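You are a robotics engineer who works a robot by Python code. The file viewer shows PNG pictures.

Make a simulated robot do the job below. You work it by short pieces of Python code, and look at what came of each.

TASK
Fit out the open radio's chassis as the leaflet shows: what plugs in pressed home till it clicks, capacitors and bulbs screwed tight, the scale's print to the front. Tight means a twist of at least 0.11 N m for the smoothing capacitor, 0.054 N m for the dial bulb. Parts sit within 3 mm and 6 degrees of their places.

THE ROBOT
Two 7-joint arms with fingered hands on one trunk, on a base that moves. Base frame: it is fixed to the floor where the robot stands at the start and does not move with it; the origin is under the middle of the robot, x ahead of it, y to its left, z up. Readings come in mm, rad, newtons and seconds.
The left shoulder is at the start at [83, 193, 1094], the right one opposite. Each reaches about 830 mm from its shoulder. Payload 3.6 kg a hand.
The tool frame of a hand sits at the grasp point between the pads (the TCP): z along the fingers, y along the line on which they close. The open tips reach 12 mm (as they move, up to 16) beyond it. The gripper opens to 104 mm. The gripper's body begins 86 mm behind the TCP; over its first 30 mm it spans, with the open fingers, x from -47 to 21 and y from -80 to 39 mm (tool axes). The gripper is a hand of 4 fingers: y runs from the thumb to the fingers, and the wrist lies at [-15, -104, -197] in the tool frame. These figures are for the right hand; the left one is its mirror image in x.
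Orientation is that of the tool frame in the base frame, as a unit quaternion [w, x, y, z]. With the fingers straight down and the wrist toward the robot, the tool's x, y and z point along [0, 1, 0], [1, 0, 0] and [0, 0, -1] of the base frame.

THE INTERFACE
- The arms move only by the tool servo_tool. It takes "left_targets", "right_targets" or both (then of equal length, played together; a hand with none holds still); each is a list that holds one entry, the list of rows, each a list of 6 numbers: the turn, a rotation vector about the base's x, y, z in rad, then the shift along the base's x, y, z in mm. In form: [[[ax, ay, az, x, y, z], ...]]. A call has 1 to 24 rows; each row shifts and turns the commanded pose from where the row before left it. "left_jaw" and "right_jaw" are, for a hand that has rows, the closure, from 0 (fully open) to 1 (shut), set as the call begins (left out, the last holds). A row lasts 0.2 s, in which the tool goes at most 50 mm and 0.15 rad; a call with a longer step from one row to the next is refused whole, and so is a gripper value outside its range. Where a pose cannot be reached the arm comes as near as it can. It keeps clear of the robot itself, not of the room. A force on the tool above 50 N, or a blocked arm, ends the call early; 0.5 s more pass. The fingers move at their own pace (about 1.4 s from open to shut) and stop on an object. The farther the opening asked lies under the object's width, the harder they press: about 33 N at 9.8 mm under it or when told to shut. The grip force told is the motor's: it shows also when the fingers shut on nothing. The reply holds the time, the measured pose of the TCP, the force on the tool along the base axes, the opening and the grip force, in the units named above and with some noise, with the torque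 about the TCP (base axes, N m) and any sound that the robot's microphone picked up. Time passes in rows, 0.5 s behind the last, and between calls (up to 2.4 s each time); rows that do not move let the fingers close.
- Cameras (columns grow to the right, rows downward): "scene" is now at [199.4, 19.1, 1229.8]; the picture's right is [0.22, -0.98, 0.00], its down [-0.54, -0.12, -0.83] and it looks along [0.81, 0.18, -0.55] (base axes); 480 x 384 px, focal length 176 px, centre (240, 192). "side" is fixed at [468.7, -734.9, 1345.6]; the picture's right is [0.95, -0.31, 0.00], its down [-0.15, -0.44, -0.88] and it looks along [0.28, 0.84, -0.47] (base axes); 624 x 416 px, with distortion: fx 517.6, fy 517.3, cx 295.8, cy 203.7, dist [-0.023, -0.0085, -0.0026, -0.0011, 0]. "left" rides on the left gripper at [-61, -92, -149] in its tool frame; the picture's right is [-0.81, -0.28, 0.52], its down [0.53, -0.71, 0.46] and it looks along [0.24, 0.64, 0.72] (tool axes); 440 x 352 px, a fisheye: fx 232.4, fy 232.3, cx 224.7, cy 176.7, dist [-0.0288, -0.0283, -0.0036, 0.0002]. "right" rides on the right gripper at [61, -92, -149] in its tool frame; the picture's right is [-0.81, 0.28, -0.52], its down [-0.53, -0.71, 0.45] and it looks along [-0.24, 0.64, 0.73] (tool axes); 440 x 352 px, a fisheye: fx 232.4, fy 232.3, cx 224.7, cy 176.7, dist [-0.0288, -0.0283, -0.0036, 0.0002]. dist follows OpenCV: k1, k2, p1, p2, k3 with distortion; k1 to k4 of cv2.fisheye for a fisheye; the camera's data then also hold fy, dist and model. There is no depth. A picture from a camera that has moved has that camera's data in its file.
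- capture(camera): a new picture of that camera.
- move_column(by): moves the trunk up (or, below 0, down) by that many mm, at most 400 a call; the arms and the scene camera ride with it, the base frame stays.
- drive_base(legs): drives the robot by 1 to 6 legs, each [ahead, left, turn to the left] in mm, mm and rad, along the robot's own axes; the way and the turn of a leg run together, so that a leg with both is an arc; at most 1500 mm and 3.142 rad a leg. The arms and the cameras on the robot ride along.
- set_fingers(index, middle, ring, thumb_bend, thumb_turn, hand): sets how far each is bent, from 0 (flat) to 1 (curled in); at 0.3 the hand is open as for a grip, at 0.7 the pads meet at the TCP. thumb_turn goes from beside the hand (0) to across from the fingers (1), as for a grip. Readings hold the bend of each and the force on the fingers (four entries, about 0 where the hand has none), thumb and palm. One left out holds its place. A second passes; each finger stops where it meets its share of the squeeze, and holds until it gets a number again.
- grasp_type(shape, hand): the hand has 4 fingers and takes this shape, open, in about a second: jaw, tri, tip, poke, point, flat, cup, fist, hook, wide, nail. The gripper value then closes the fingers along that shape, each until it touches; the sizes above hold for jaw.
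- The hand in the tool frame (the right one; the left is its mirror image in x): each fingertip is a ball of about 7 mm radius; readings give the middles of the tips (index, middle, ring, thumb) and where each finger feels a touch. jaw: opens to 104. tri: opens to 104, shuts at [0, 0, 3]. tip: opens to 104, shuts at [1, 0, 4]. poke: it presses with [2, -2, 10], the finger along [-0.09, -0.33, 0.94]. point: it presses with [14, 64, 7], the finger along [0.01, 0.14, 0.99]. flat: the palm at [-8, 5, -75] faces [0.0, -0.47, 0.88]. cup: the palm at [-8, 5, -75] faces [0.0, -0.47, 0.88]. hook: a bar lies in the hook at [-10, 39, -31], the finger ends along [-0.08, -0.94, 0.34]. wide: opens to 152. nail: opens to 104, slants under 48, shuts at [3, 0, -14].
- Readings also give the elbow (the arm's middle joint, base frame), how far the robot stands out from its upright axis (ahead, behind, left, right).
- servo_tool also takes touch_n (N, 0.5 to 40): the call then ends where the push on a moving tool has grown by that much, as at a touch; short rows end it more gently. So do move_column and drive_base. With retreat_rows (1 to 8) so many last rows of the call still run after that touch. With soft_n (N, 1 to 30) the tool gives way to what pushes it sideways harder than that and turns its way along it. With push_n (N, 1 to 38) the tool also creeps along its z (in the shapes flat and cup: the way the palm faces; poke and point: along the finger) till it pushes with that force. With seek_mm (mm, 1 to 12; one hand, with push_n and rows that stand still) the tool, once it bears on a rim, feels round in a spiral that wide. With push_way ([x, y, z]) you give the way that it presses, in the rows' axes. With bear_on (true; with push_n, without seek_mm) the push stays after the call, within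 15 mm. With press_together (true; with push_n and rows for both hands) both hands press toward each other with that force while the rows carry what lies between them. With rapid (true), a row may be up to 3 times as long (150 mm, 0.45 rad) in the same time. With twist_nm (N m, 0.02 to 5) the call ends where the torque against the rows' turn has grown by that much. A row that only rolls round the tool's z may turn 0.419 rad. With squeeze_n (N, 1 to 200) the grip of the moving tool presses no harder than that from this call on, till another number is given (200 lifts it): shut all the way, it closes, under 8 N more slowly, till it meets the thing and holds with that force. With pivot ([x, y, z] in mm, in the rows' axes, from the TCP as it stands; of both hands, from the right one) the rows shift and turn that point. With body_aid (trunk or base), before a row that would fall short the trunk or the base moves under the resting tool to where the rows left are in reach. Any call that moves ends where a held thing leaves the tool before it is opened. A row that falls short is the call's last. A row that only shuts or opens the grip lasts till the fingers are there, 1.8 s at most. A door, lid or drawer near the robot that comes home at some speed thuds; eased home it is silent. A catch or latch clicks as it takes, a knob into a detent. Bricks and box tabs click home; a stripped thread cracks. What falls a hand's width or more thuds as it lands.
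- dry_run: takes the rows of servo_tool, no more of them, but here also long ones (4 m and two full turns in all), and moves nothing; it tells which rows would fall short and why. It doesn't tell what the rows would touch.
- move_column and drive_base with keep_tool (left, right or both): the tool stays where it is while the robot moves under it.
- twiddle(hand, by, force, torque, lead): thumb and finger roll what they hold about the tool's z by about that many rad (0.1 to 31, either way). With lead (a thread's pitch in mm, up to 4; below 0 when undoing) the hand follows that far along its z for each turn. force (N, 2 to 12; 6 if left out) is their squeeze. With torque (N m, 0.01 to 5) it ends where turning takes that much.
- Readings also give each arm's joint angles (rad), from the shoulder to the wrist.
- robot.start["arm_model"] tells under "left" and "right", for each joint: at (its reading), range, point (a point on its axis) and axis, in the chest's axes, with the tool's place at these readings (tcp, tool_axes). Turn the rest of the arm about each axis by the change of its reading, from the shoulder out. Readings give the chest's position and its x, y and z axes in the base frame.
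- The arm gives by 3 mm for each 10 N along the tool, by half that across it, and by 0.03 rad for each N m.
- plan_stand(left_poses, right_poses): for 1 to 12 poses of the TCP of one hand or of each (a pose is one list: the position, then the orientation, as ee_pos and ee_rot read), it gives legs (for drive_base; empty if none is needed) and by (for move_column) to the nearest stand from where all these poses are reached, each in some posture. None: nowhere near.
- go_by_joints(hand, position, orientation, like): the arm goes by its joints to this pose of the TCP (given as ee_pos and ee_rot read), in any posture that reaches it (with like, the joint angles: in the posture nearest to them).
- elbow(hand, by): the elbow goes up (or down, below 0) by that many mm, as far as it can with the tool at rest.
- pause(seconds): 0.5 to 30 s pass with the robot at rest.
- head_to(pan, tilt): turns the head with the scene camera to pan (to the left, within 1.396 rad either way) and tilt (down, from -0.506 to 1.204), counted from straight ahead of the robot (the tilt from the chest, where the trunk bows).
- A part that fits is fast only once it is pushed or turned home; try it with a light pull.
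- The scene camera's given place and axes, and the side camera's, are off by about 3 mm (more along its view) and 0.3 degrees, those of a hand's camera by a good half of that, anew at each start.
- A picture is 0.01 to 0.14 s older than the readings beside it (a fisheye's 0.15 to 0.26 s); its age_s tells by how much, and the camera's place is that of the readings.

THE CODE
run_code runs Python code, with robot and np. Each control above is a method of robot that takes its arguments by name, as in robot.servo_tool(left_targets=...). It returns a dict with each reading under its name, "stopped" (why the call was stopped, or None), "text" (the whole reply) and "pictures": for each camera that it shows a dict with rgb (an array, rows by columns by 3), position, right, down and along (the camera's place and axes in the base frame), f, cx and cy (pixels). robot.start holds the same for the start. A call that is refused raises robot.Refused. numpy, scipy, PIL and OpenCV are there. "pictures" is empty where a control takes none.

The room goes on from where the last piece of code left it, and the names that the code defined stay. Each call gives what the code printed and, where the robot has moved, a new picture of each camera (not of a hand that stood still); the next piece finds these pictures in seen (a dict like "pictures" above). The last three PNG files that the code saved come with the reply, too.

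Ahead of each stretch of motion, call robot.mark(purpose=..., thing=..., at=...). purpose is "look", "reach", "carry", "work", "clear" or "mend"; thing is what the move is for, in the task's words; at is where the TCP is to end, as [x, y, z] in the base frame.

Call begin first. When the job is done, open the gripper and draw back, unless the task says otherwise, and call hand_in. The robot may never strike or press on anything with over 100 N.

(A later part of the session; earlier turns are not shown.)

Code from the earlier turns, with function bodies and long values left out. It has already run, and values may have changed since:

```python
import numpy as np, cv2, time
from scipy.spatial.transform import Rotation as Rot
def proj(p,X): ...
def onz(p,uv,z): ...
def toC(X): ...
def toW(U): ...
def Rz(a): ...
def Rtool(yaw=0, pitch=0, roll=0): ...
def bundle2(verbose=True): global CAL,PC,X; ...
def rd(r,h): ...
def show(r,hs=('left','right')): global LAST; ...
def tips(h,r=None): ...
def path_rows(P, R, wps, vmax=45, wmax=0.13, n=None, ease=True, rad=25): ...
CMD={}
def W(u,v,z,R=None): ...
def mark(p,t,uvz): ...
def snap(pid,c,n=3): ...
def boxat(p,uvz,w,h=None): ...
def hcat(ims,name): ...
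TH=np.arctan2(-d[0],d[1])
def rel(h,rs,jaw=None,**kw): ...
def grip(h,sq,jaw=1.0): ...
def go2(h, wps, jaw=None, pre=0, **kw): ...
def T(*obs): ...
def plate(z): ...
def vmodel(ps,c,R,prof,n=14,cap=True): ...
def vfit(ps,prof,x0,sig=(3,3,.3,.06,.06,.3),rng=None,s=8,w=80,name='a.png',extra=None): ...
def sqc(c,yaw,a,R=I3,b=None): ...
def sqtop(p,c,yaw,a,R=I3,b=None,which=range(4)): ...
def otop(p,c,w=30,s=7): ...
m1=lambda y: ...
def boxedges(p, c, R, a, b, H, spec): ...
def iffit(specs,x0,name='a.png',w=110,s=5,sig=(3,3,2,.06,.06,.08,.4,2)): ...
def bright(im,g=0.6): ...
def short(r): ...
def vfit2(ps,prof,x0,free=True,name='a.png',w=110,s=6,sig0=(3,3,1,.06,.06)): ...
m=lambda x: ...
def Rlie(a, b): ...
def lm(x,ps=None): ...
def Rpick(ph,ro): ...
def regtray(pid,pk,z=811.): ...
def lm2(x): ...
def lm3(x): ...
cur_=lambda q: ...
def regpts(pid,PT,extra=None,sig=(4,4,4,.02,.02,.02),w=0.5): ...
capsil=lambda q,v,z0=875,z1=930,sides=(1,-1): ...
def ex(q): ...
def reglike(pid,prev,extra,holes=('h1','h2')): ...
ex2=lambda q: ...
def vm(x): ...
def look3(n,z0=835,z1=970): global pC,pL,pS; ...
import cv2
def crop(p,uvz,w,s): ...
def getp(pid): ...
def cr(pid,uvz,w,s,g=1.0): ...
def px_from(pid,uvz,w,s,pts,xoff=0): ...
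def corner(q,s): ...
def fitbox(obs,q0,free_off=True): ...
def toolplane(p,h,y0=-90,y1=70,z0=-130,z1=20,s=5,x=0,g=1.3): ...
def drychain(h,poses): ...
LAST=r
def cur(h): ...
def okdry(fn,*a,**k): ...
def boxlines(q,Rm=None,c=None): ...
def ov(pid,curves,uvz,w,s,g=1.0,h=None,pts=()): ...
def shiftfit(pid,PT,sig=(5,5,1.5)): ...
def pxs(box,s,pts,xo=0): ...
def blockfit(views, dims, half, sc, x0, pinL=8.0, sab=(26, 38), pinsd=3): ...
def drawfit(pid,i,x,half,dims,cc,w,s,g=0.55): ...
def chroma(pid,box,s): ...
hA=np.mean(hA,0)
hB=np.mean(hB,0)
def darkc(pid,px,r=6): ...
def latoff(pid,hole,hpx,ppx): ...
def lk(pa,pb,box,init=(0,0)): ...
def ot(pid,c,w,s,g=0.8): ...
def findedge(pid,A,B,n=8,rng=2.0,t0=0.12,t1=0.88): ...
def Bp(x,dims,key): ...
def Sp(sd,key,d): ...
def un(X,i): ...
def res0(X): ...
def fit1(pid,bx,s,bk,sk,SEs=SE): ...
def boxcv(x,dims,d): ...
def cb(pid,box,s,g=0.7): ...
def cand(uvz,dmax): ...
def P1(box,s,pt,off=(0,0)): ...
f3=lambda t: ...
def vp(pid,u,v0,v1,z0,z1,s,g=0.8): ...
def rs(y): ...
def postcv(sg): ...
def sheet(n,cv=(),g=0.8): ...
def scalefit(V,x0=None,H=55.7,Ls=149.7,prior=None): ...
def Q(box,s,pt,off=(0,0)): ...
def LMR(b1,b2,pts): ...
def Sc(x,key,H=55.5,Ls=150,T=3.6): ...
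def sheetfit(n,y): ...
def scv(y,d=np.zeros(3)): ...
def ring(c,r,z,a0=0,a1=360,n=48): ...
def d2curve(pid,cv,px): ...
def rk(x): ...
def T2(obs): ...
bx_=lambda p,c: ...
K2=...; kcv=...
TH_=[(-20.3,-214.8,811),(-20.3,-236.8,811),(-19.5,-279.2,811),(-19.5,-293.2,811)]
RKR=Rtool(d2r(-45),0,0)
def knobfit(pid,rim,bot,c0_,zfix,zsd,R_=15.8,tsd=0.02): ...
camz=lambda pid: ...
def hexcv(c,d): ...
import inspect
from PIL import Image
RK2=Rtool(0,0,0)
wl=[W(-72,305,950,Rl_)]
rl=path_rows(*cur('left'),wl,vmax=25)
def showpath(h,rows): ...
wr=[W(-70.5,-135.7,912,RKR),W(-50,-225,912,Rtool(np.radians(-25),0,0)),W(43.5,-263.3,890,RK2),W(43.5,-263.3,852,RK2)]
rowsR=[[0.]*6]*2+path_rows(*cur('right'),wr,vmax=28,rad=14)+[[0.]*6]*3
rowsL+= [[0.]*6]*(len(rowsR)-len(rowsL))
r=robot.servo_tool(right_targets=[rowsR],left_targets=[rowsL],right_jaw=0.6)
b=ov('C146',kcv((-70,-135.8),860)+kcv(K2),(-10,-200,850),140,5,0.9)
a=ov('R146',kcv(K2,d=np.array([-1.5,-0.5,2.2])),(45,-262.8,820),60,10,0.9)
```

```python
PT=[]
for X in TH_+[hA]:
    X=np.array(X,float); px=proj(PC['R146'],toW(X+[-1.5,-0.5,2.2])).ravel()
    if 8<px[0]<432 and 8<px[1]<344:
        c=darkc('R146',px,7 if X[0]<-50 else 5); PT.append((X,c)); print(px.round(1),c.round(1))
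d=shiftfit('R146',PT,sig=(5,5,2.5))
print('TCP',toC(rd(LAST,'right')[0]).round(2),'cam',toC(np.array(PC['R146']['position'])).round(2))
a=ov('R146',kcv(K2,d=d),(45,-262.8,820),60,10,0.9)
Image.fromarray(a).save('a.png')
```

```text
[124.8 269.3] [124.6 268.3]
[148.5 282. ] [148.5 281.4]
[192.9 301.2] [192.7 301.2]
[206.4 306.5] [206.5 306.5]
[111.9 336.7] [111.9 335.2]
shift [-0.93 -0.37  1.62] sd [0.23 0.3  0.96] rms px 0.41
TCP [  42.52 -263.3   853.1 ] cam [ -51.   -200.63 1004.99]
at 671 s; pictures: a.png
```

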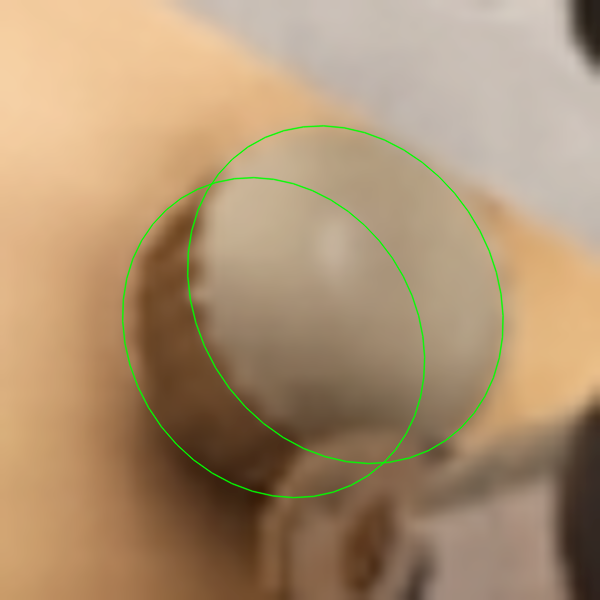

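```python
mark('reach','second tuning knob',(44.3,-264.0,826))
r=go2('right',[W(44.3,-264.0,826.0,RK2)],vmax=12,hold=1)
if not r['stopped']:
    r=grip('right',16)
snap('R147','right')
a=ov('R147',kcv(K2,d=d),(45,-262.8,820),70,9,0.8)
Image.fromarray(a).save('a.png')
```

```text
t 672.4 stopped: None right joints allow a turn about the tool's z of: [2.443, -0.349]
  r uvz [  44.4 -262.7  826.7] rot [-0.2 -0.1 -0. ] F [ 0.8  0.7 -0.2] M [-0.007 -0.019  0.04 ] w 42.6 g 0.0 ff [0.0, 0.0, 0.0, 0.0, 0.1, 0.0]
t 674.1 stopped: None right joints allow a turn about the tool's z of: [2.443, -0.349]
  r uvz [  44.3 -262.7  826.8] rot [-0.1 -0.1 -0. ] F [-0.  -0.3  0.5] M [-0.002  0.022 -0.01 ] w 24.9 g 16.0 ff [7.6, 7.3, 0.0, 0.0, 14.1, 0.0]
  tips [[7.5, 19.2, 4.0], [-8.8, 17.5, 4.8], [-24.8, -7.1, -61.2], [0.3, -20.7, 3.6]] bend [0.6, 0.62, 0.99, 0.6, 1.0] q [2.169, 1.059, -1.857, 1.705, -2.101, 0.838, -2.246] elbow [-300. -421. 1099.]
  touch [[7.3, 15.1, 4.4], [-6.4, 13.2, 4.3], None, [0.2, -15.5, 2.9]] meanF [-0.04  0.07  0.  ]
at 674 s; pictures: scene, right, side, a.png
```

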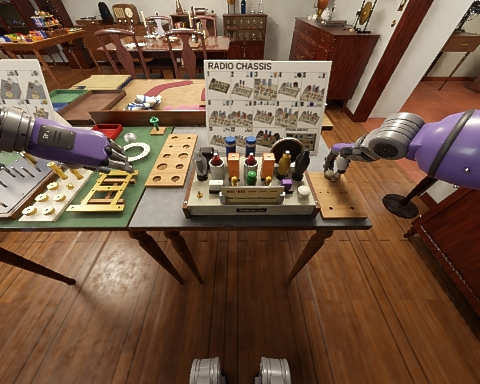

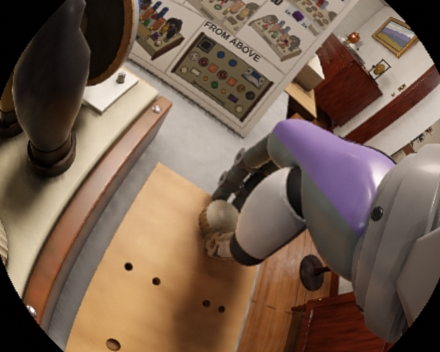

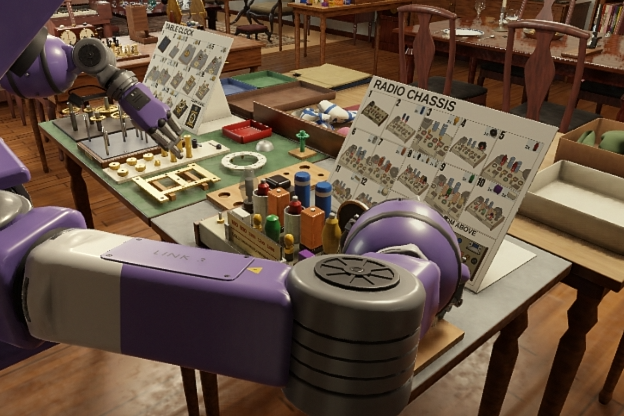

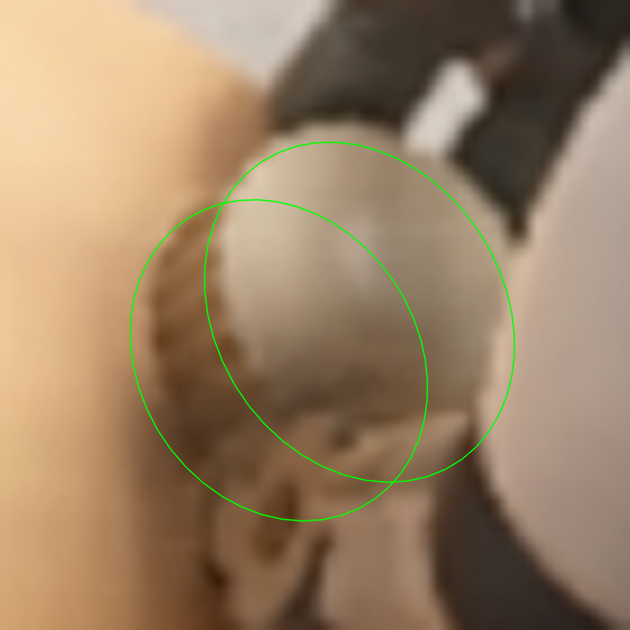

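```python
rad_=np.radians
RKL=Rtool(rad_(50),0,0)
CMD['right']=W(44.3,-264.0,826.0,RK2)
wk=[W(44.3,-264,885,RK2),W(-60,-245,950,Rtool(rad_(0),0,0)),W(-108,-150,955,Rtool(rad_(10),0,0)),W(-108,60,955,Rtool(rad_(42),0,0)),W(-71,135.8,950,RKL),W(-71,135.8,905,RKL)]
rows=path_rows(*cur('right'),wk,vmax=38,rad=25)
print(len(rows)); showpath('right',rows)
d_=robot.dry_run(right_targets=[rows+[[0,0,0,0,0,-30.]]]); print(d_['text'])
```

```text
19
[  44.3 -264.   843.8] yaw 0
[  41.  -263.4  877.7] yaw 0
[  18.9 -259.4  900.8] yaw 0
[ -11.1 -253.9  919.5] yaw 0
[ -41.1 -248.4  938.2] yaw 0
[ -65.4 -232.   949.9] yaw 1
[ -82.2 -201.1  952.3] yaw 5
[ -98.2 -169.1  954. ] yaw 8
[-107.4 -135.6  954.9] yaw 12
[-108. -100.  955.] yaw 18
[-108.   -64.3  955. ] yaw 23
[-108.   -28.7  955. ] yaw 28
[-108.    7.  955.] yaw 34
[-107.7   42.6  955. ] yaw 39
[-99.7  76.5 953.9] yaw 44
[-84.2 108.8 951.8] yaw 47
[-72.7 132.3 940.7] yaw 50
[-71.  135.8 917.5] yaw 50
[-71.  135.8 905. ] yaw 50
every row is in reach
right fingertips at the last pose, as now bent (base frame): [[597.0, 137.0, 873.0], [613.0, 131.0, 873.0], [620.0, 102.0, 938.0], [593.0, 98.0, 874.0]]
at 674 s; pictures: scene, side
```

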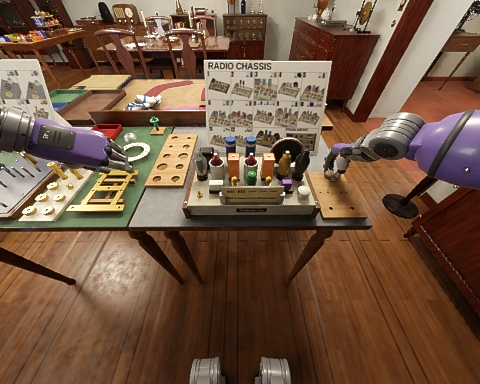

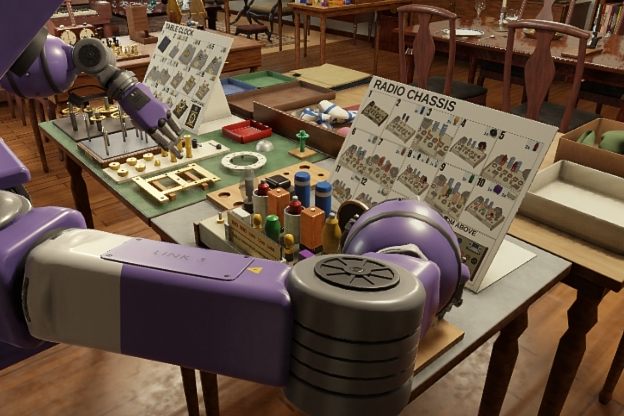

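```python
wk[-2]=W(-71,135.8,953,RKL); wk[-1]=W(-71,135.8,922,RKL)
mark('carry','second tuning knob to the left shaft',(-71,135.8,922))
r=go2('right',wk,vmax=38,rad=22,hold=3)
tips('right')
snap('R148','right'); snap('L148','left'); snap('C148','side'); snap('S148','scene')
SL=(-70,135.8)
a=ov('R148',hexcv(SL,np.zeros(3))+[ring(SL,3,874.5)],(-70,135.8,890),90,8,0.8)
b=ov('L148',hexcv(SL,np.zeros(3))+[ring(SL,3,874.5)],(-70,135.8,890),110,7,0.8)
Image.fromarray(a).save('a.png');Image.fromarray(b).save('b.png'); print(boxat(PC['R148'],(-70,135.8,890),90,None),boxat(PC['L148'],(-70,135.8,890),110,None))
```

```text
t 678.7 stopped: None right joints allow a turn about the tool's z of: [2.269, -0.349]
  r uvz [-72.1 135.9 923.8] rot [-0.4 -0.1 50. ] F [ 0.1 -0.  -0.5] M [0.02  0.024 0.05 ] w 24.5 g 16.2 ff [7.6, 7.4, 0.1, 0.1, 14.4, 0.1]
  tips [[7.5, 19.2, 4.0], [-8.8, 17.5, 4.8], [-25.3, -4.1, -65.3], [0.3, -20.7, 3.6]] bend [0.61, 0.62, 1.0, 0.6, 1.0] q [2.3, 0.333, -1.667, 1.855, -1.883, 0.993, -2.36] elbow [-172. -240. 1144.]
(158, 187, 248, 277) (173, 67, 283, 177)
at 679 s; pictures: scene, right, side, a.png, b.png
```

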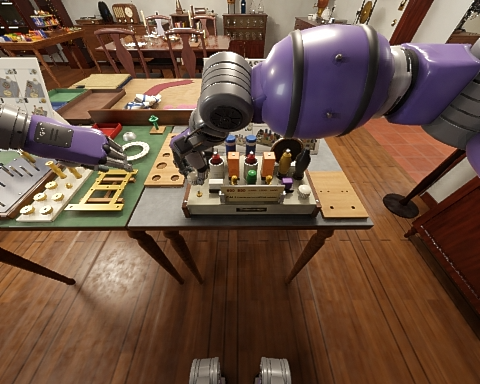

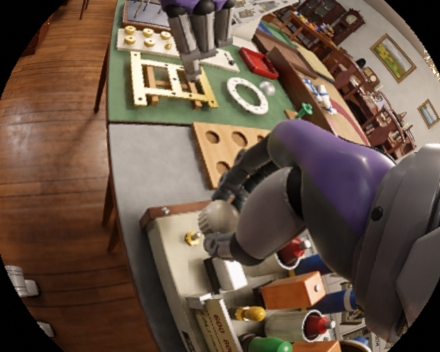

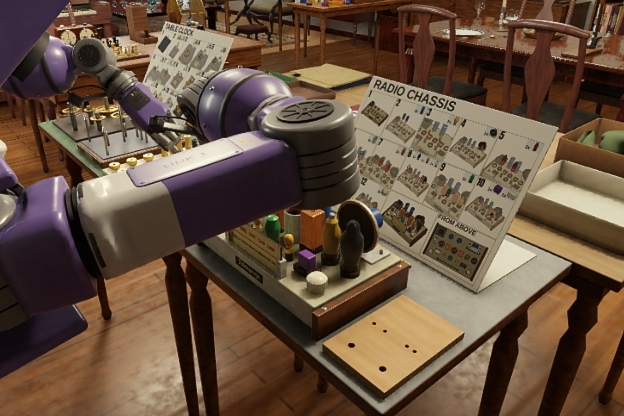

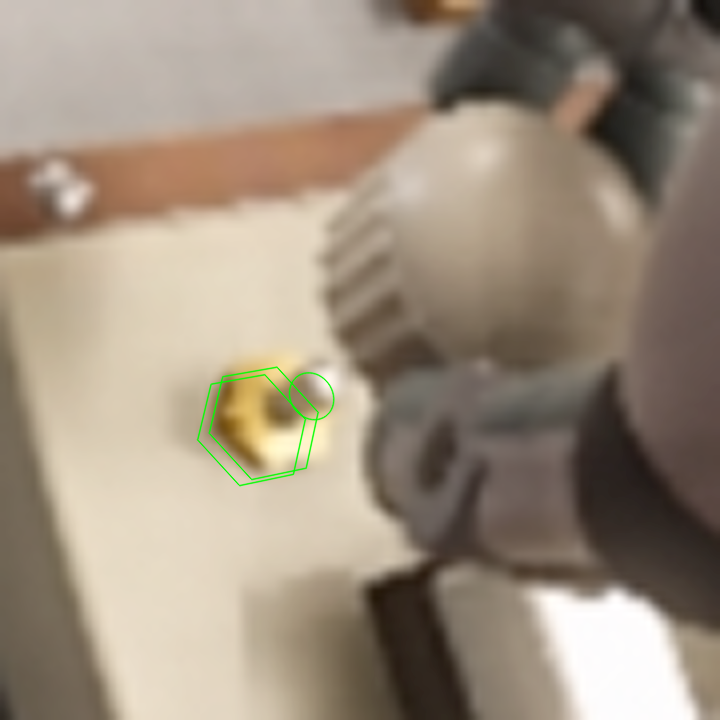

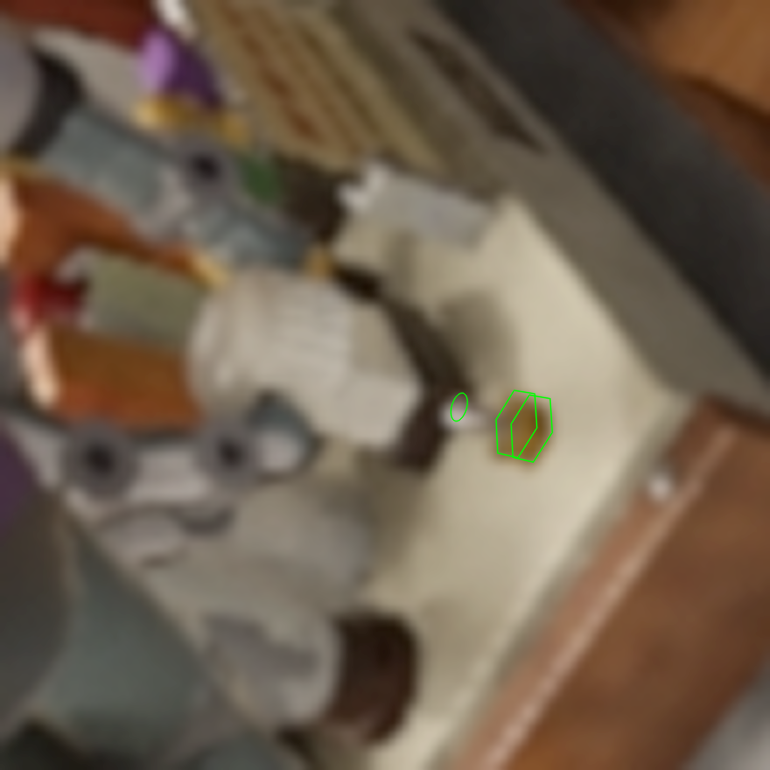

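```python
bR=(178,192,248,262)
Image.fromarray(cb('R148',bR,13,1.15)).save('a.png')
bL=(192,92,262,147)
Image.fromarray(cb('L148',bL,13,0.9)).save('b.png')
print(toC(np.array(PC['R148']['position'])).round(1),toC(np.array(PC['L148']['position'])).round(1))
```

```text
[-178.3  105.6 1075. ] [-198.8  394.8 1046.6]
at 679 s; pictures: a.png, b.png
```

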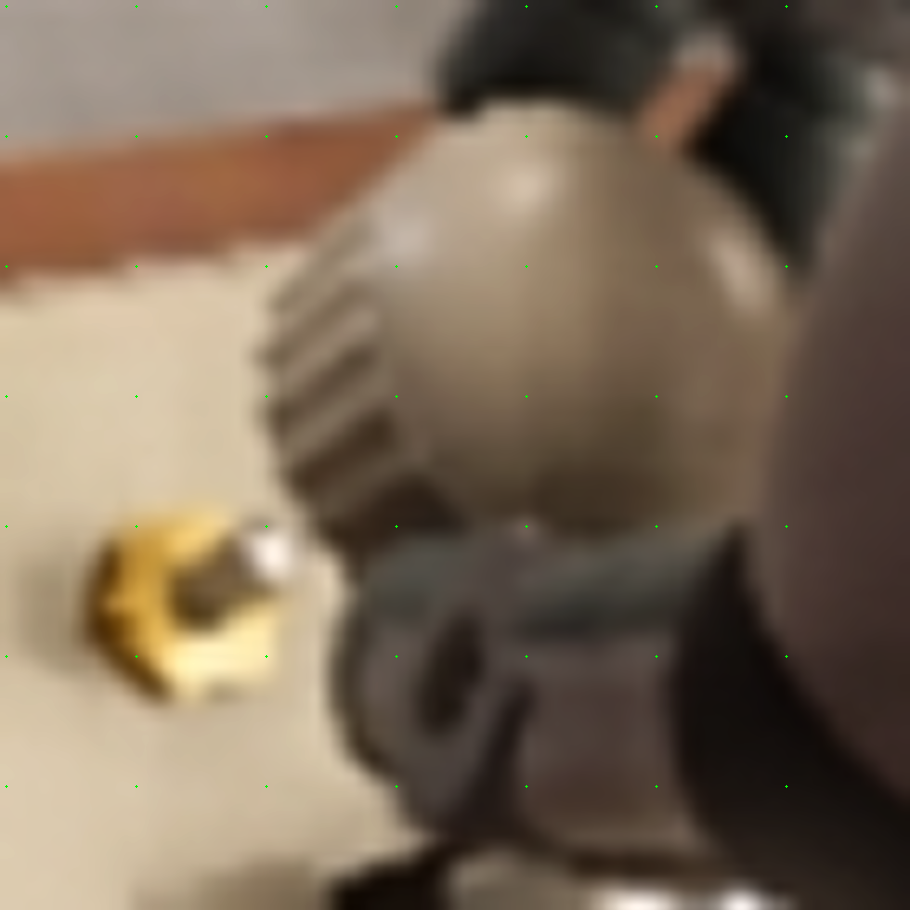

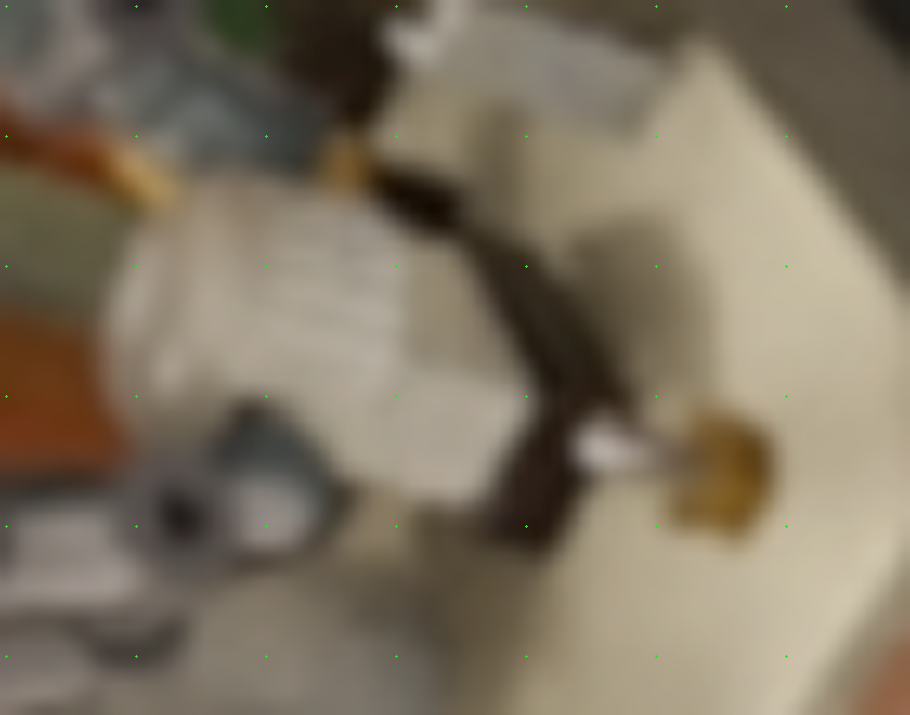

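```python
rim=pxs(bR,13,[(373,285),(377,350),(395,420),(420,475),(462,520),(520,100),(600,113),(690,175)])
bot=pxs(bR,13,[(274,305),(263,355),(267,410),(281,465),(306,515),(345,558)])
cz=toC(np.array(PC['R148']['position']))[2]
x,rg=knobfit('R148',rim,bot,(-71,136),cz-164.6,0.7)
st,sb=pxs(bR,13,[(267,553),(203,595)])
for dz in (0,1.5,3):
    print(dz,'top',toC(onz(PC['R148'],st,874.5+dz)).round(2),'base',toC(onz(PC['R148'],sb,860+dz)).round(2))
a=ov('R148',rg,(-70,135.8,895),70,12,1.1); Image.fromarray(a).save('a.png')
stL=pxs(bL,13,[(598,446)])[0]
print('L shaft top', toC(onz(PC['L148'],stL,874.5)).round(2), 'L nut', toC(onz(PC['L148'],pxs(bL,13,[(720,477)])[0],858)).round(2))
dL=toC(onz(PC['L148'],stL,874.5))-np.array([-70,135.8,874.5])
for dz in (0,):
    k=x[:3]-np.array(list(toC(onz(PC['R148'],st,876))))
    print('rel',k)
    c=np.array([-70,135.8,874.5])+k+dL
    b=ov('L148',[ring(c[:2],15.8,c[2]),ring(c[:2],15.8,c[2]+15),ring(np.array(SL)+dL[:2],3,874.5)],(-70,135.8,895),70,12,0.9); Image.fromarray(b).save('b.png')
```

```text
R148 knob bottom centre [-68.97 138.44 910.1 ] tilt [ 1.  -0.4] r 15.65 rms 0.94
0 top [-67.62 137.39 874.5 ] base [-66.39 137.36 860.  ]
1.5 top [-68.45 137.16 876.  ] base [-67.17 137.14 861.5 ]
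3 top [-69.28 136.92 877.5 ] base [-67.95 136.92 863.  ]
L shaft top [-68.06 136.14 874.5 ] L nut [-68.55 136.12 858.  ]
rel [-0.52   1.282 34.101]
at 679 s; pictures: a.png, b.png
```

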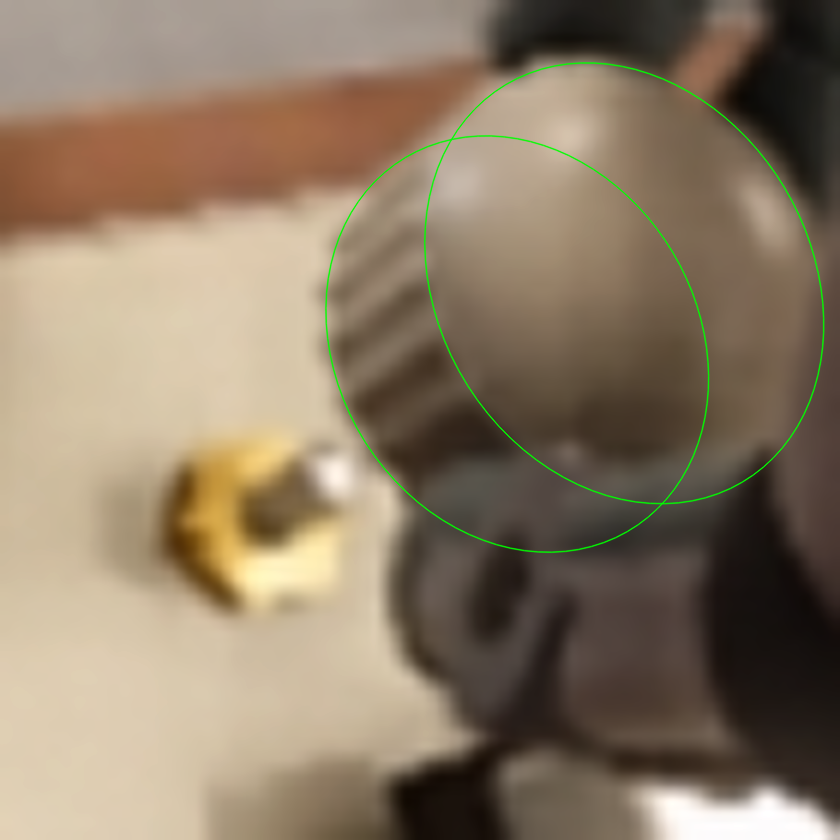

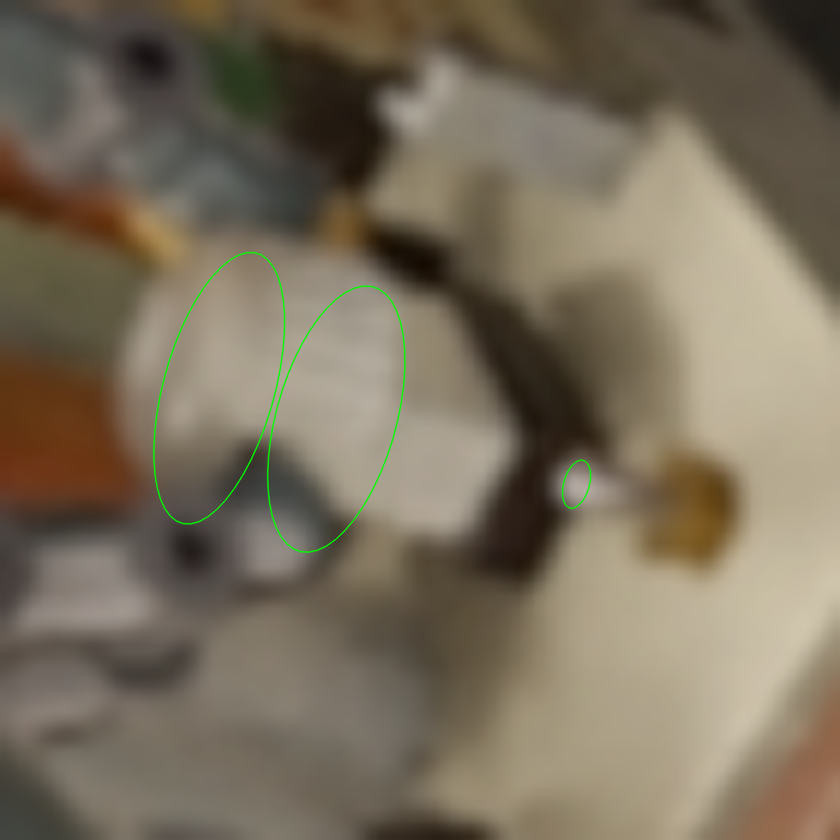

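```python
mark('carry','second tuning knob onto the left shaft',(-70.3,135,897))
r=rel('right',[(0.8,-0.4,-9),(0.8,-0.4,-9),(0,0,-6),(0,0,-3)]+[(0,0,0)]*3)
tips('right')
snap('R149','right'); snap('L149','left',5); snap('S149','scene',5)
Image.fromarray(cb('R149',bR,13,1.1)).save('a.png')
bL=(200,95,260,147)
Image.fromarray(cb('L149',bL,15,0.9)).save('b.png')
Image.fromarray(cv2.resize(PC['L149']['rgb'],None,fx=2.5,fy=2.5,interpolation=cv2.INTER_CUBIC)).save('c.png')
print(toC(np.array(PC['R149']['position'])).round(1),toC(np.array(PC['L149']['position'])).round(1))
```

```text
t 680.2 stopped: None right joints allow a turn about the tool's z of: [2.269, -0.349]
  r uvz [-70.4 134.8 896.6] rot [-0.4 -0.1 50. ] F [-0.1  1.1 -0.4] M [-0.013 -0.006  0.01 ] w 24.5 g 15.9 ff [7.6, 7.7, 0.0, 0.0, 14.5, 0.0]
   meanF [-0.24  0.12 -0.24]
  tips [[7.5, 19.2, 4.0], [-8.8, 17.5, 4.8], [-25.3, -4.1, -65.3], [0.3, -20.2, 2.1]] bend [0.61, 0.62, 1.0, 0.59, 1.0] q [2.258, 0.332, -1.71, 1.854, -1.948, 0.953, -2.339] elbow [-175. -237. 1132.]
[-176.3  103.8 1047.6] [-198.7  394.7 1046.6]
at 680 s; pictures: scene, right, side, a.png, b.png, c.png
```

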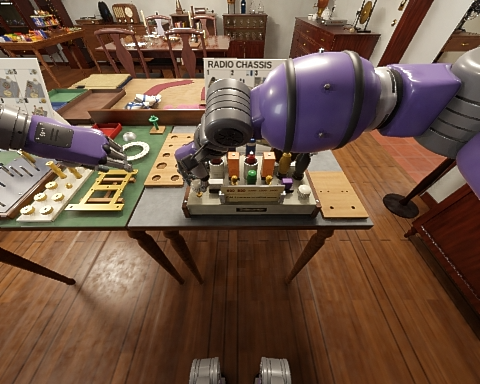

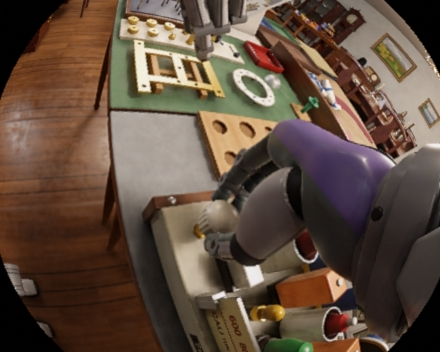

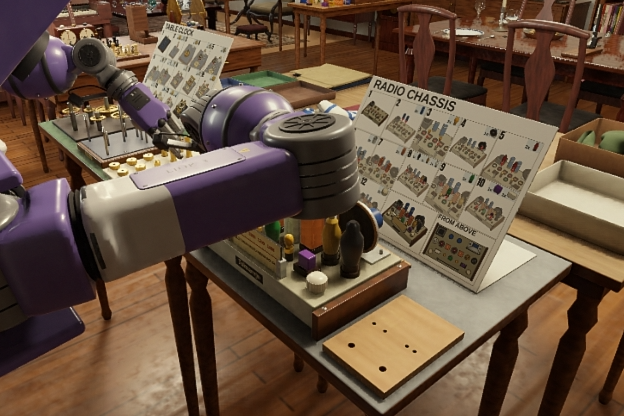

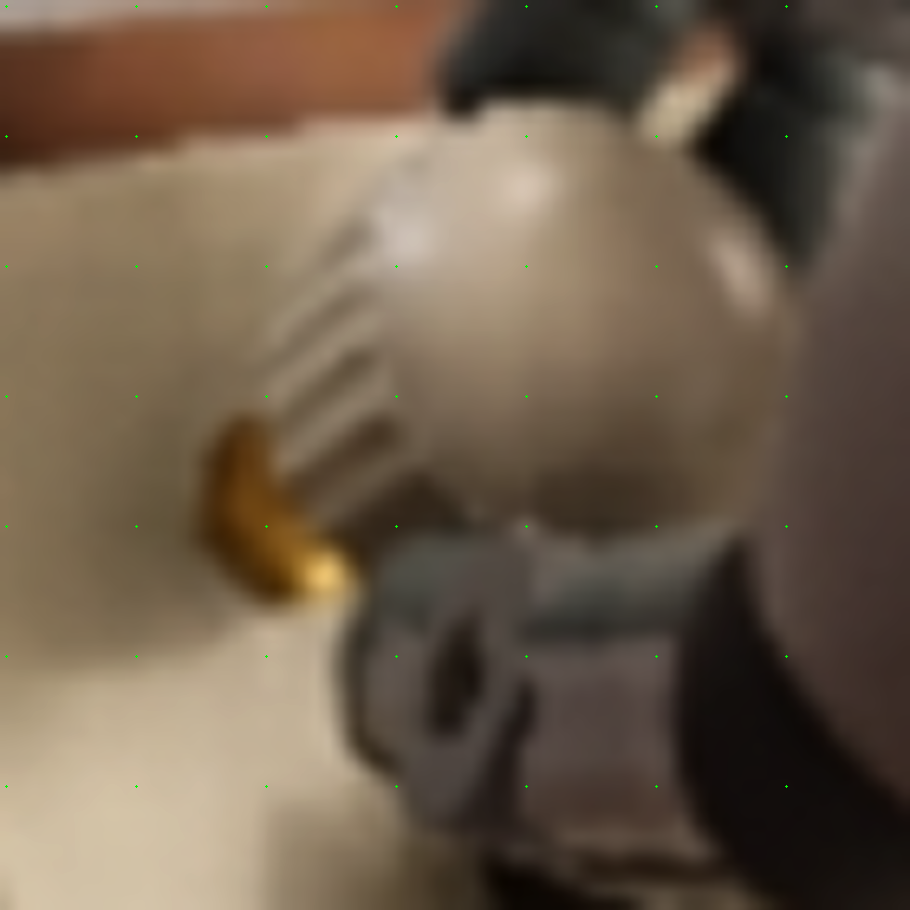

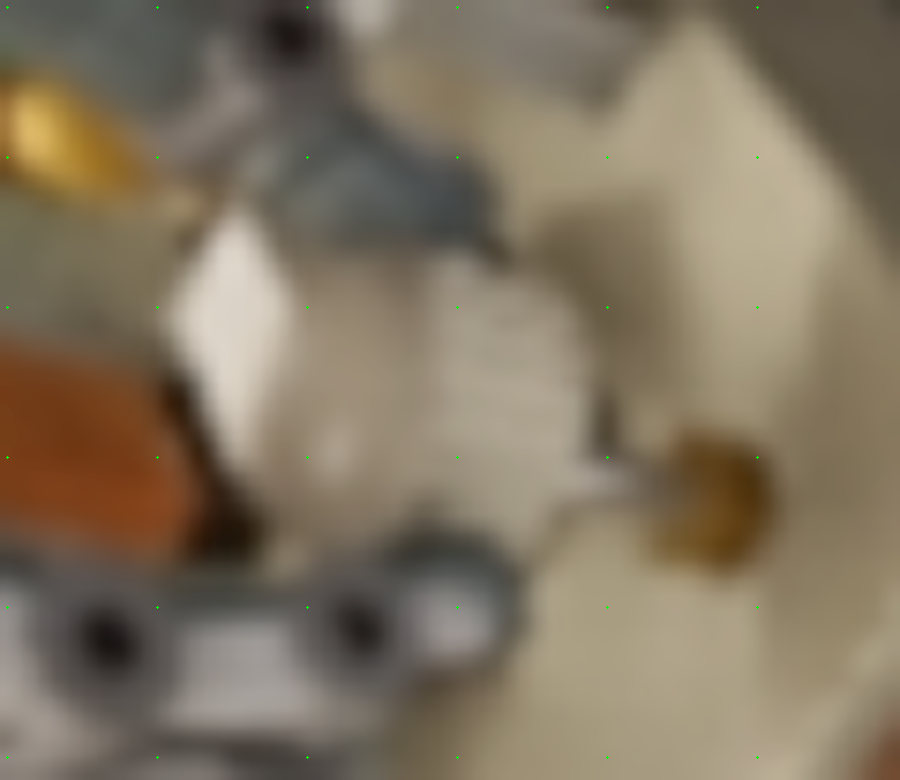

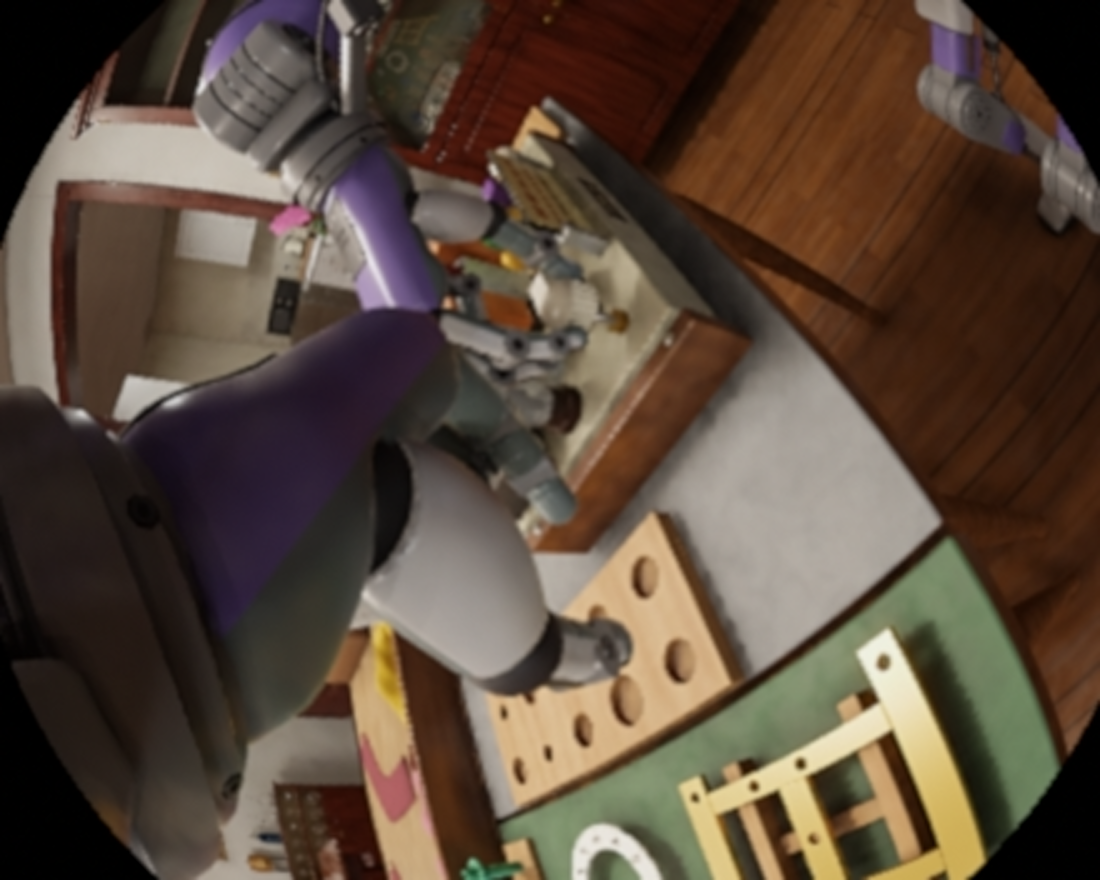

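```python
cz=toC(np.array(PC['R149']['position']))[2]
x,rg=knobfit('R149',rim,bot,(-69,136),cz-164.6,0.7)
def grid(pid,curves,uvz,w,s,g): return ov(pid,curves,uvz,w,s,g)
a=ov('R149',hexcv(x[:2],np.array([0,0,0.5])),(-70,135.8,868),36,14,1.0)
a2=ov('R148',hexcv((-67.0,137.3),np.array([0,0,0.5])),(-70,135.8,868),36,14,1.0)
Image.fromarray(hcat([a,a2])).save('a.png')
c=np.array([-70,135.8,882.0])+dL
b=ov('L149',[ring(c[:2],15.8,c[2]),ring(c[:2],15.8,c[2]+15),ring(np.array(SL)+dL[:2],3,874.5)]+hexcv(SL,dL),(-70,135.8,882),50,17,0.9); Image.fromarray(b).save('b.png')
```

```text
R149 knob bottom centre [-67.02 136.27 882.7 ] tilt [ 1.  -0.4] r 15.65 rms 0.94
Traceback (most recent call last):
  File "code318", line 6, in <module>
    Image.fromarray(hcat([a,a2])).save('a.png')
                    ~~~~^^^^^^^^
TypeError: hcat() missing 1 required positional argument: 'name'
at 680 s; pictures: none, as the robot has not moved
```

```python
hcat([a,a2],'a.png')
c=np.array([-70,135.8,882.0])+dL
b=ov('L149',[ring(c[:2],15.8,c[2]),ring(c[:2],15.8,c[2]+15),ring(np.array(SL)+dL[:2],3,874.5)]+hexcv(SL,dL),(-70,135.8,882),50,17,0.9); Image.fromarray(b).save('b.png')
```

```text
at 680 s; pictures: a.png, b.png
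```

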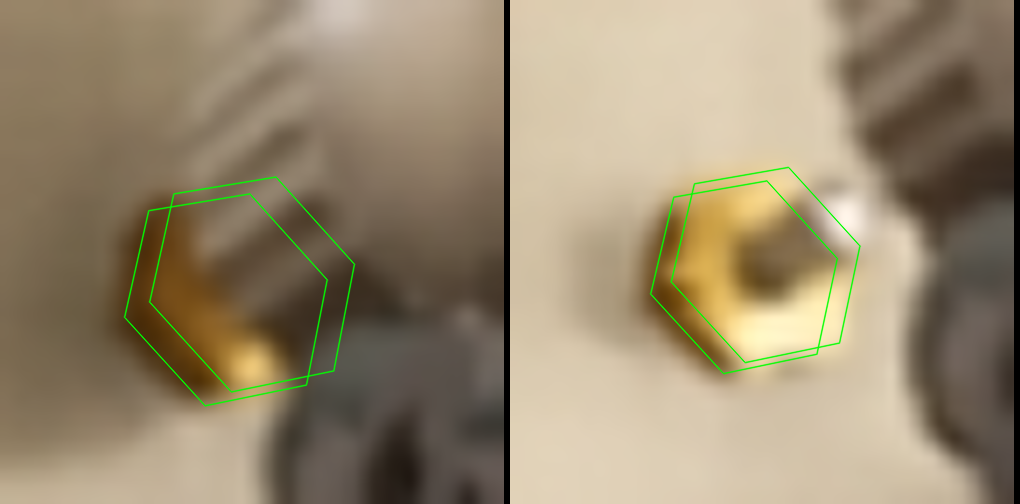

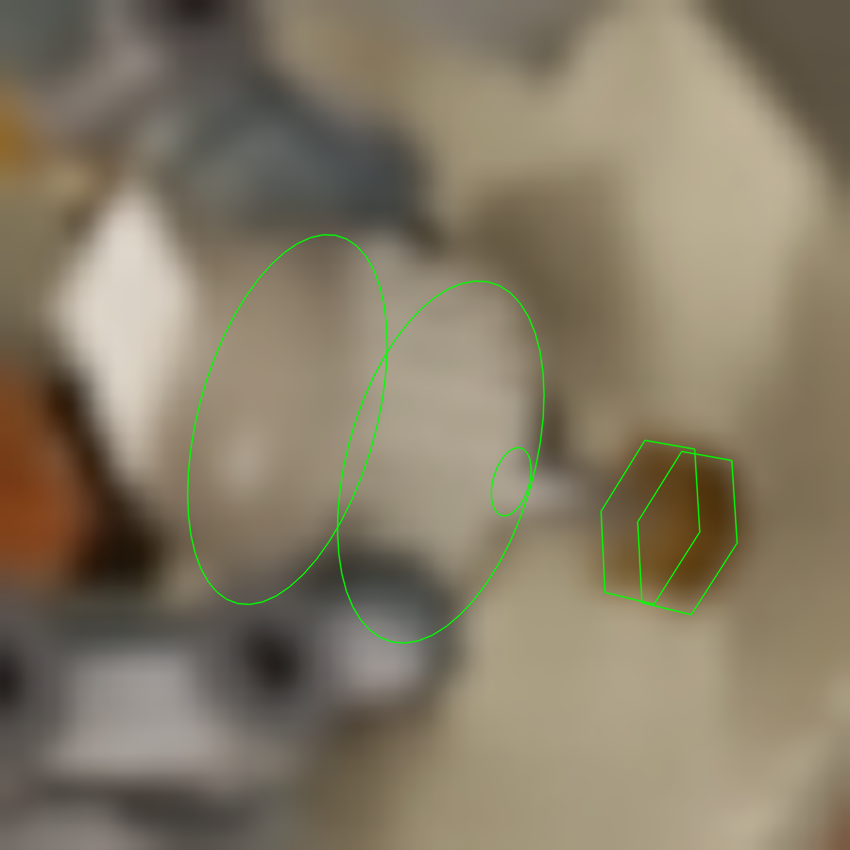

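```python
mark('work','press the second tuning knob onto the left shaft',(-70.4,135,873.5))
r=rel('right',[(0,0.2,-3),(0,0,-2.5)]+[(0,0,-1.5)]*13,touch_n=5)
tips('right')
```

```text
t 684.1 stopped: stopped in row 15 (right hand): the force on the tool changed by as much as was asked; the commanded pose now lies on the row's line, as far along as the tool got right joints allow a turn about the tool's z of: [2.269, -0.349] | heard: snap | stopped in row 15 (right hand): the force on the tool changed by as much as was asked; the commanded pose now lies on the row's line, as far along as the tool got
  r uvz [-68.6 136.3 875.3] rot [-0.3 -0.2 50. ] F [1.3 0.1 2. ] M [-0.002  0.022  0.01 ] w 24.0 g 16.0 ff [7.8, 7.1, 0.0, 0.0, 14.2, 0.1]
  tips [[8.9, 17.6, 4.8], [-8.5, 17.7, 4.2], [-25.3, -4.1, -65.3], [0.1, -20.7, 3.1]] bend [0.61, 0.62, 1.0, 0.6, 1.0] q [2.217, 0.326, -1.733, 1.85, -2.012, 0.93, -2.316] elbow [-173. -235. 1116.]
at 684 s; pictures: scene, right, side
```

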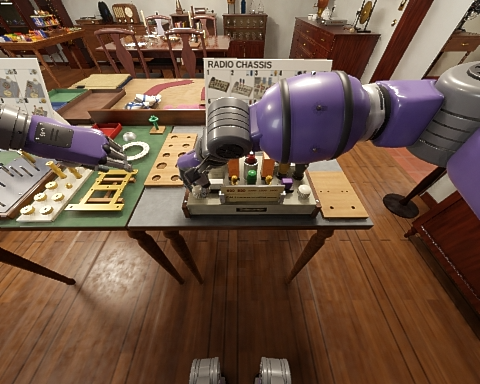

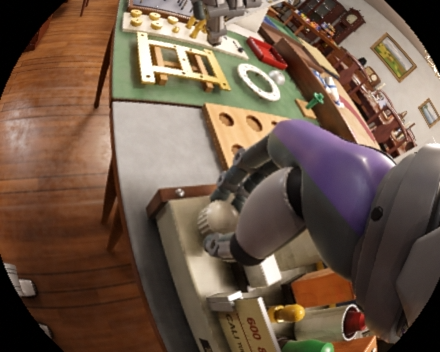

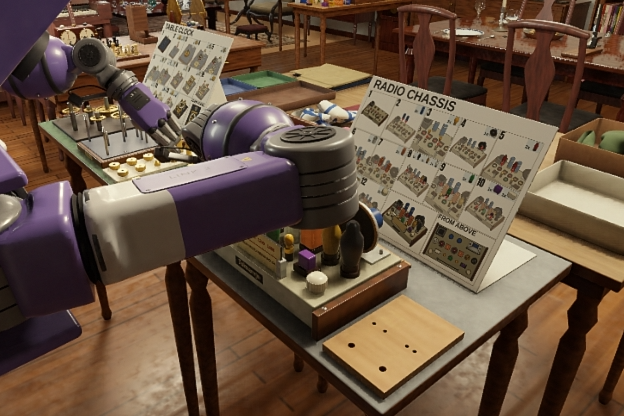

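```python
mark('work','light pull on the left knob',(-68.8,136,876.5))
r=rel('right',[(0,0,0.7),(0,0,0.7),(0,0,0.5)]+[(0,0,0)]*3,touch_n=4)
tips('right')
```

```text
t 685.3 stopped: stopped in row 4 (right hand): the force on the tool changed by as much as was asked; the commanded pose now lies on the row's line, as far along as the tool got right joints allow a turn about the tool's z of: [2.269, -0.349] | stopped in row 4 (right hand): the force on the tool changed by as much as was asked; the commanded pose now lies on the row's line, as far along as the tool got
  r uvz [-68.6 135.8 875.5] rot [-0.3 -0.2 50. ] F [ 1.5 -0.4 -0.3] M [-0.013 -0.006 -0.01 ] w 24.3 g 16.0 ff [8.4, 7.5, 0.0, 0.1, 14.0, 0.0]
  tips [[9.5, 18.5, 3.7], [-7.5, 17.4, 3.9], [-25.3, -4.1, -65.3], [0.2, -20.5, 3.3]] bend [0.61, 0.62, 1.0, 0.6, 1.0] q [2.217, 0.328, -1.733, 1.85, -2.011, 0.932, -2.318] elbow [-174. -235. 1117.]
at 685 s; pictures: scene, side
```

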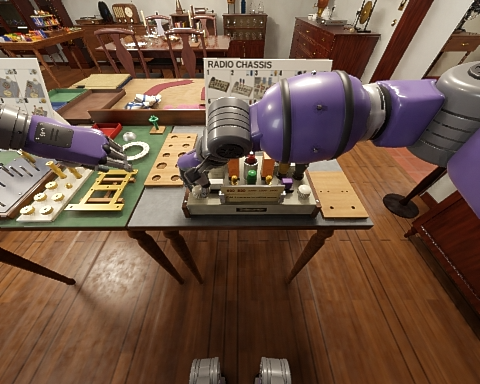

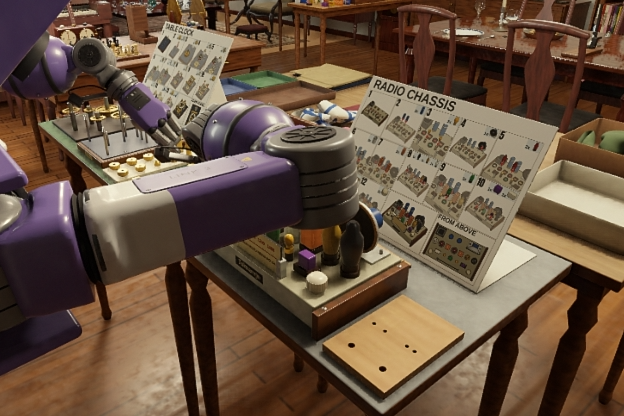

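```python
snap('L150','left',5); snap('R150','right',3); snap('S150','scene',5)
Image.fromarray(cb('L150',(160,70,290,190),7,0.8)).save('a.png')
Image.fromarray(cb('R150',(170,160,320,340),5,0.9)).save('b.png')
Image.fromarray(cb('S150',(165,130,255,215),10,0.9)).save('c.png')
```

```text
at 685 s; pictures: a.png, b.png, c.png
```

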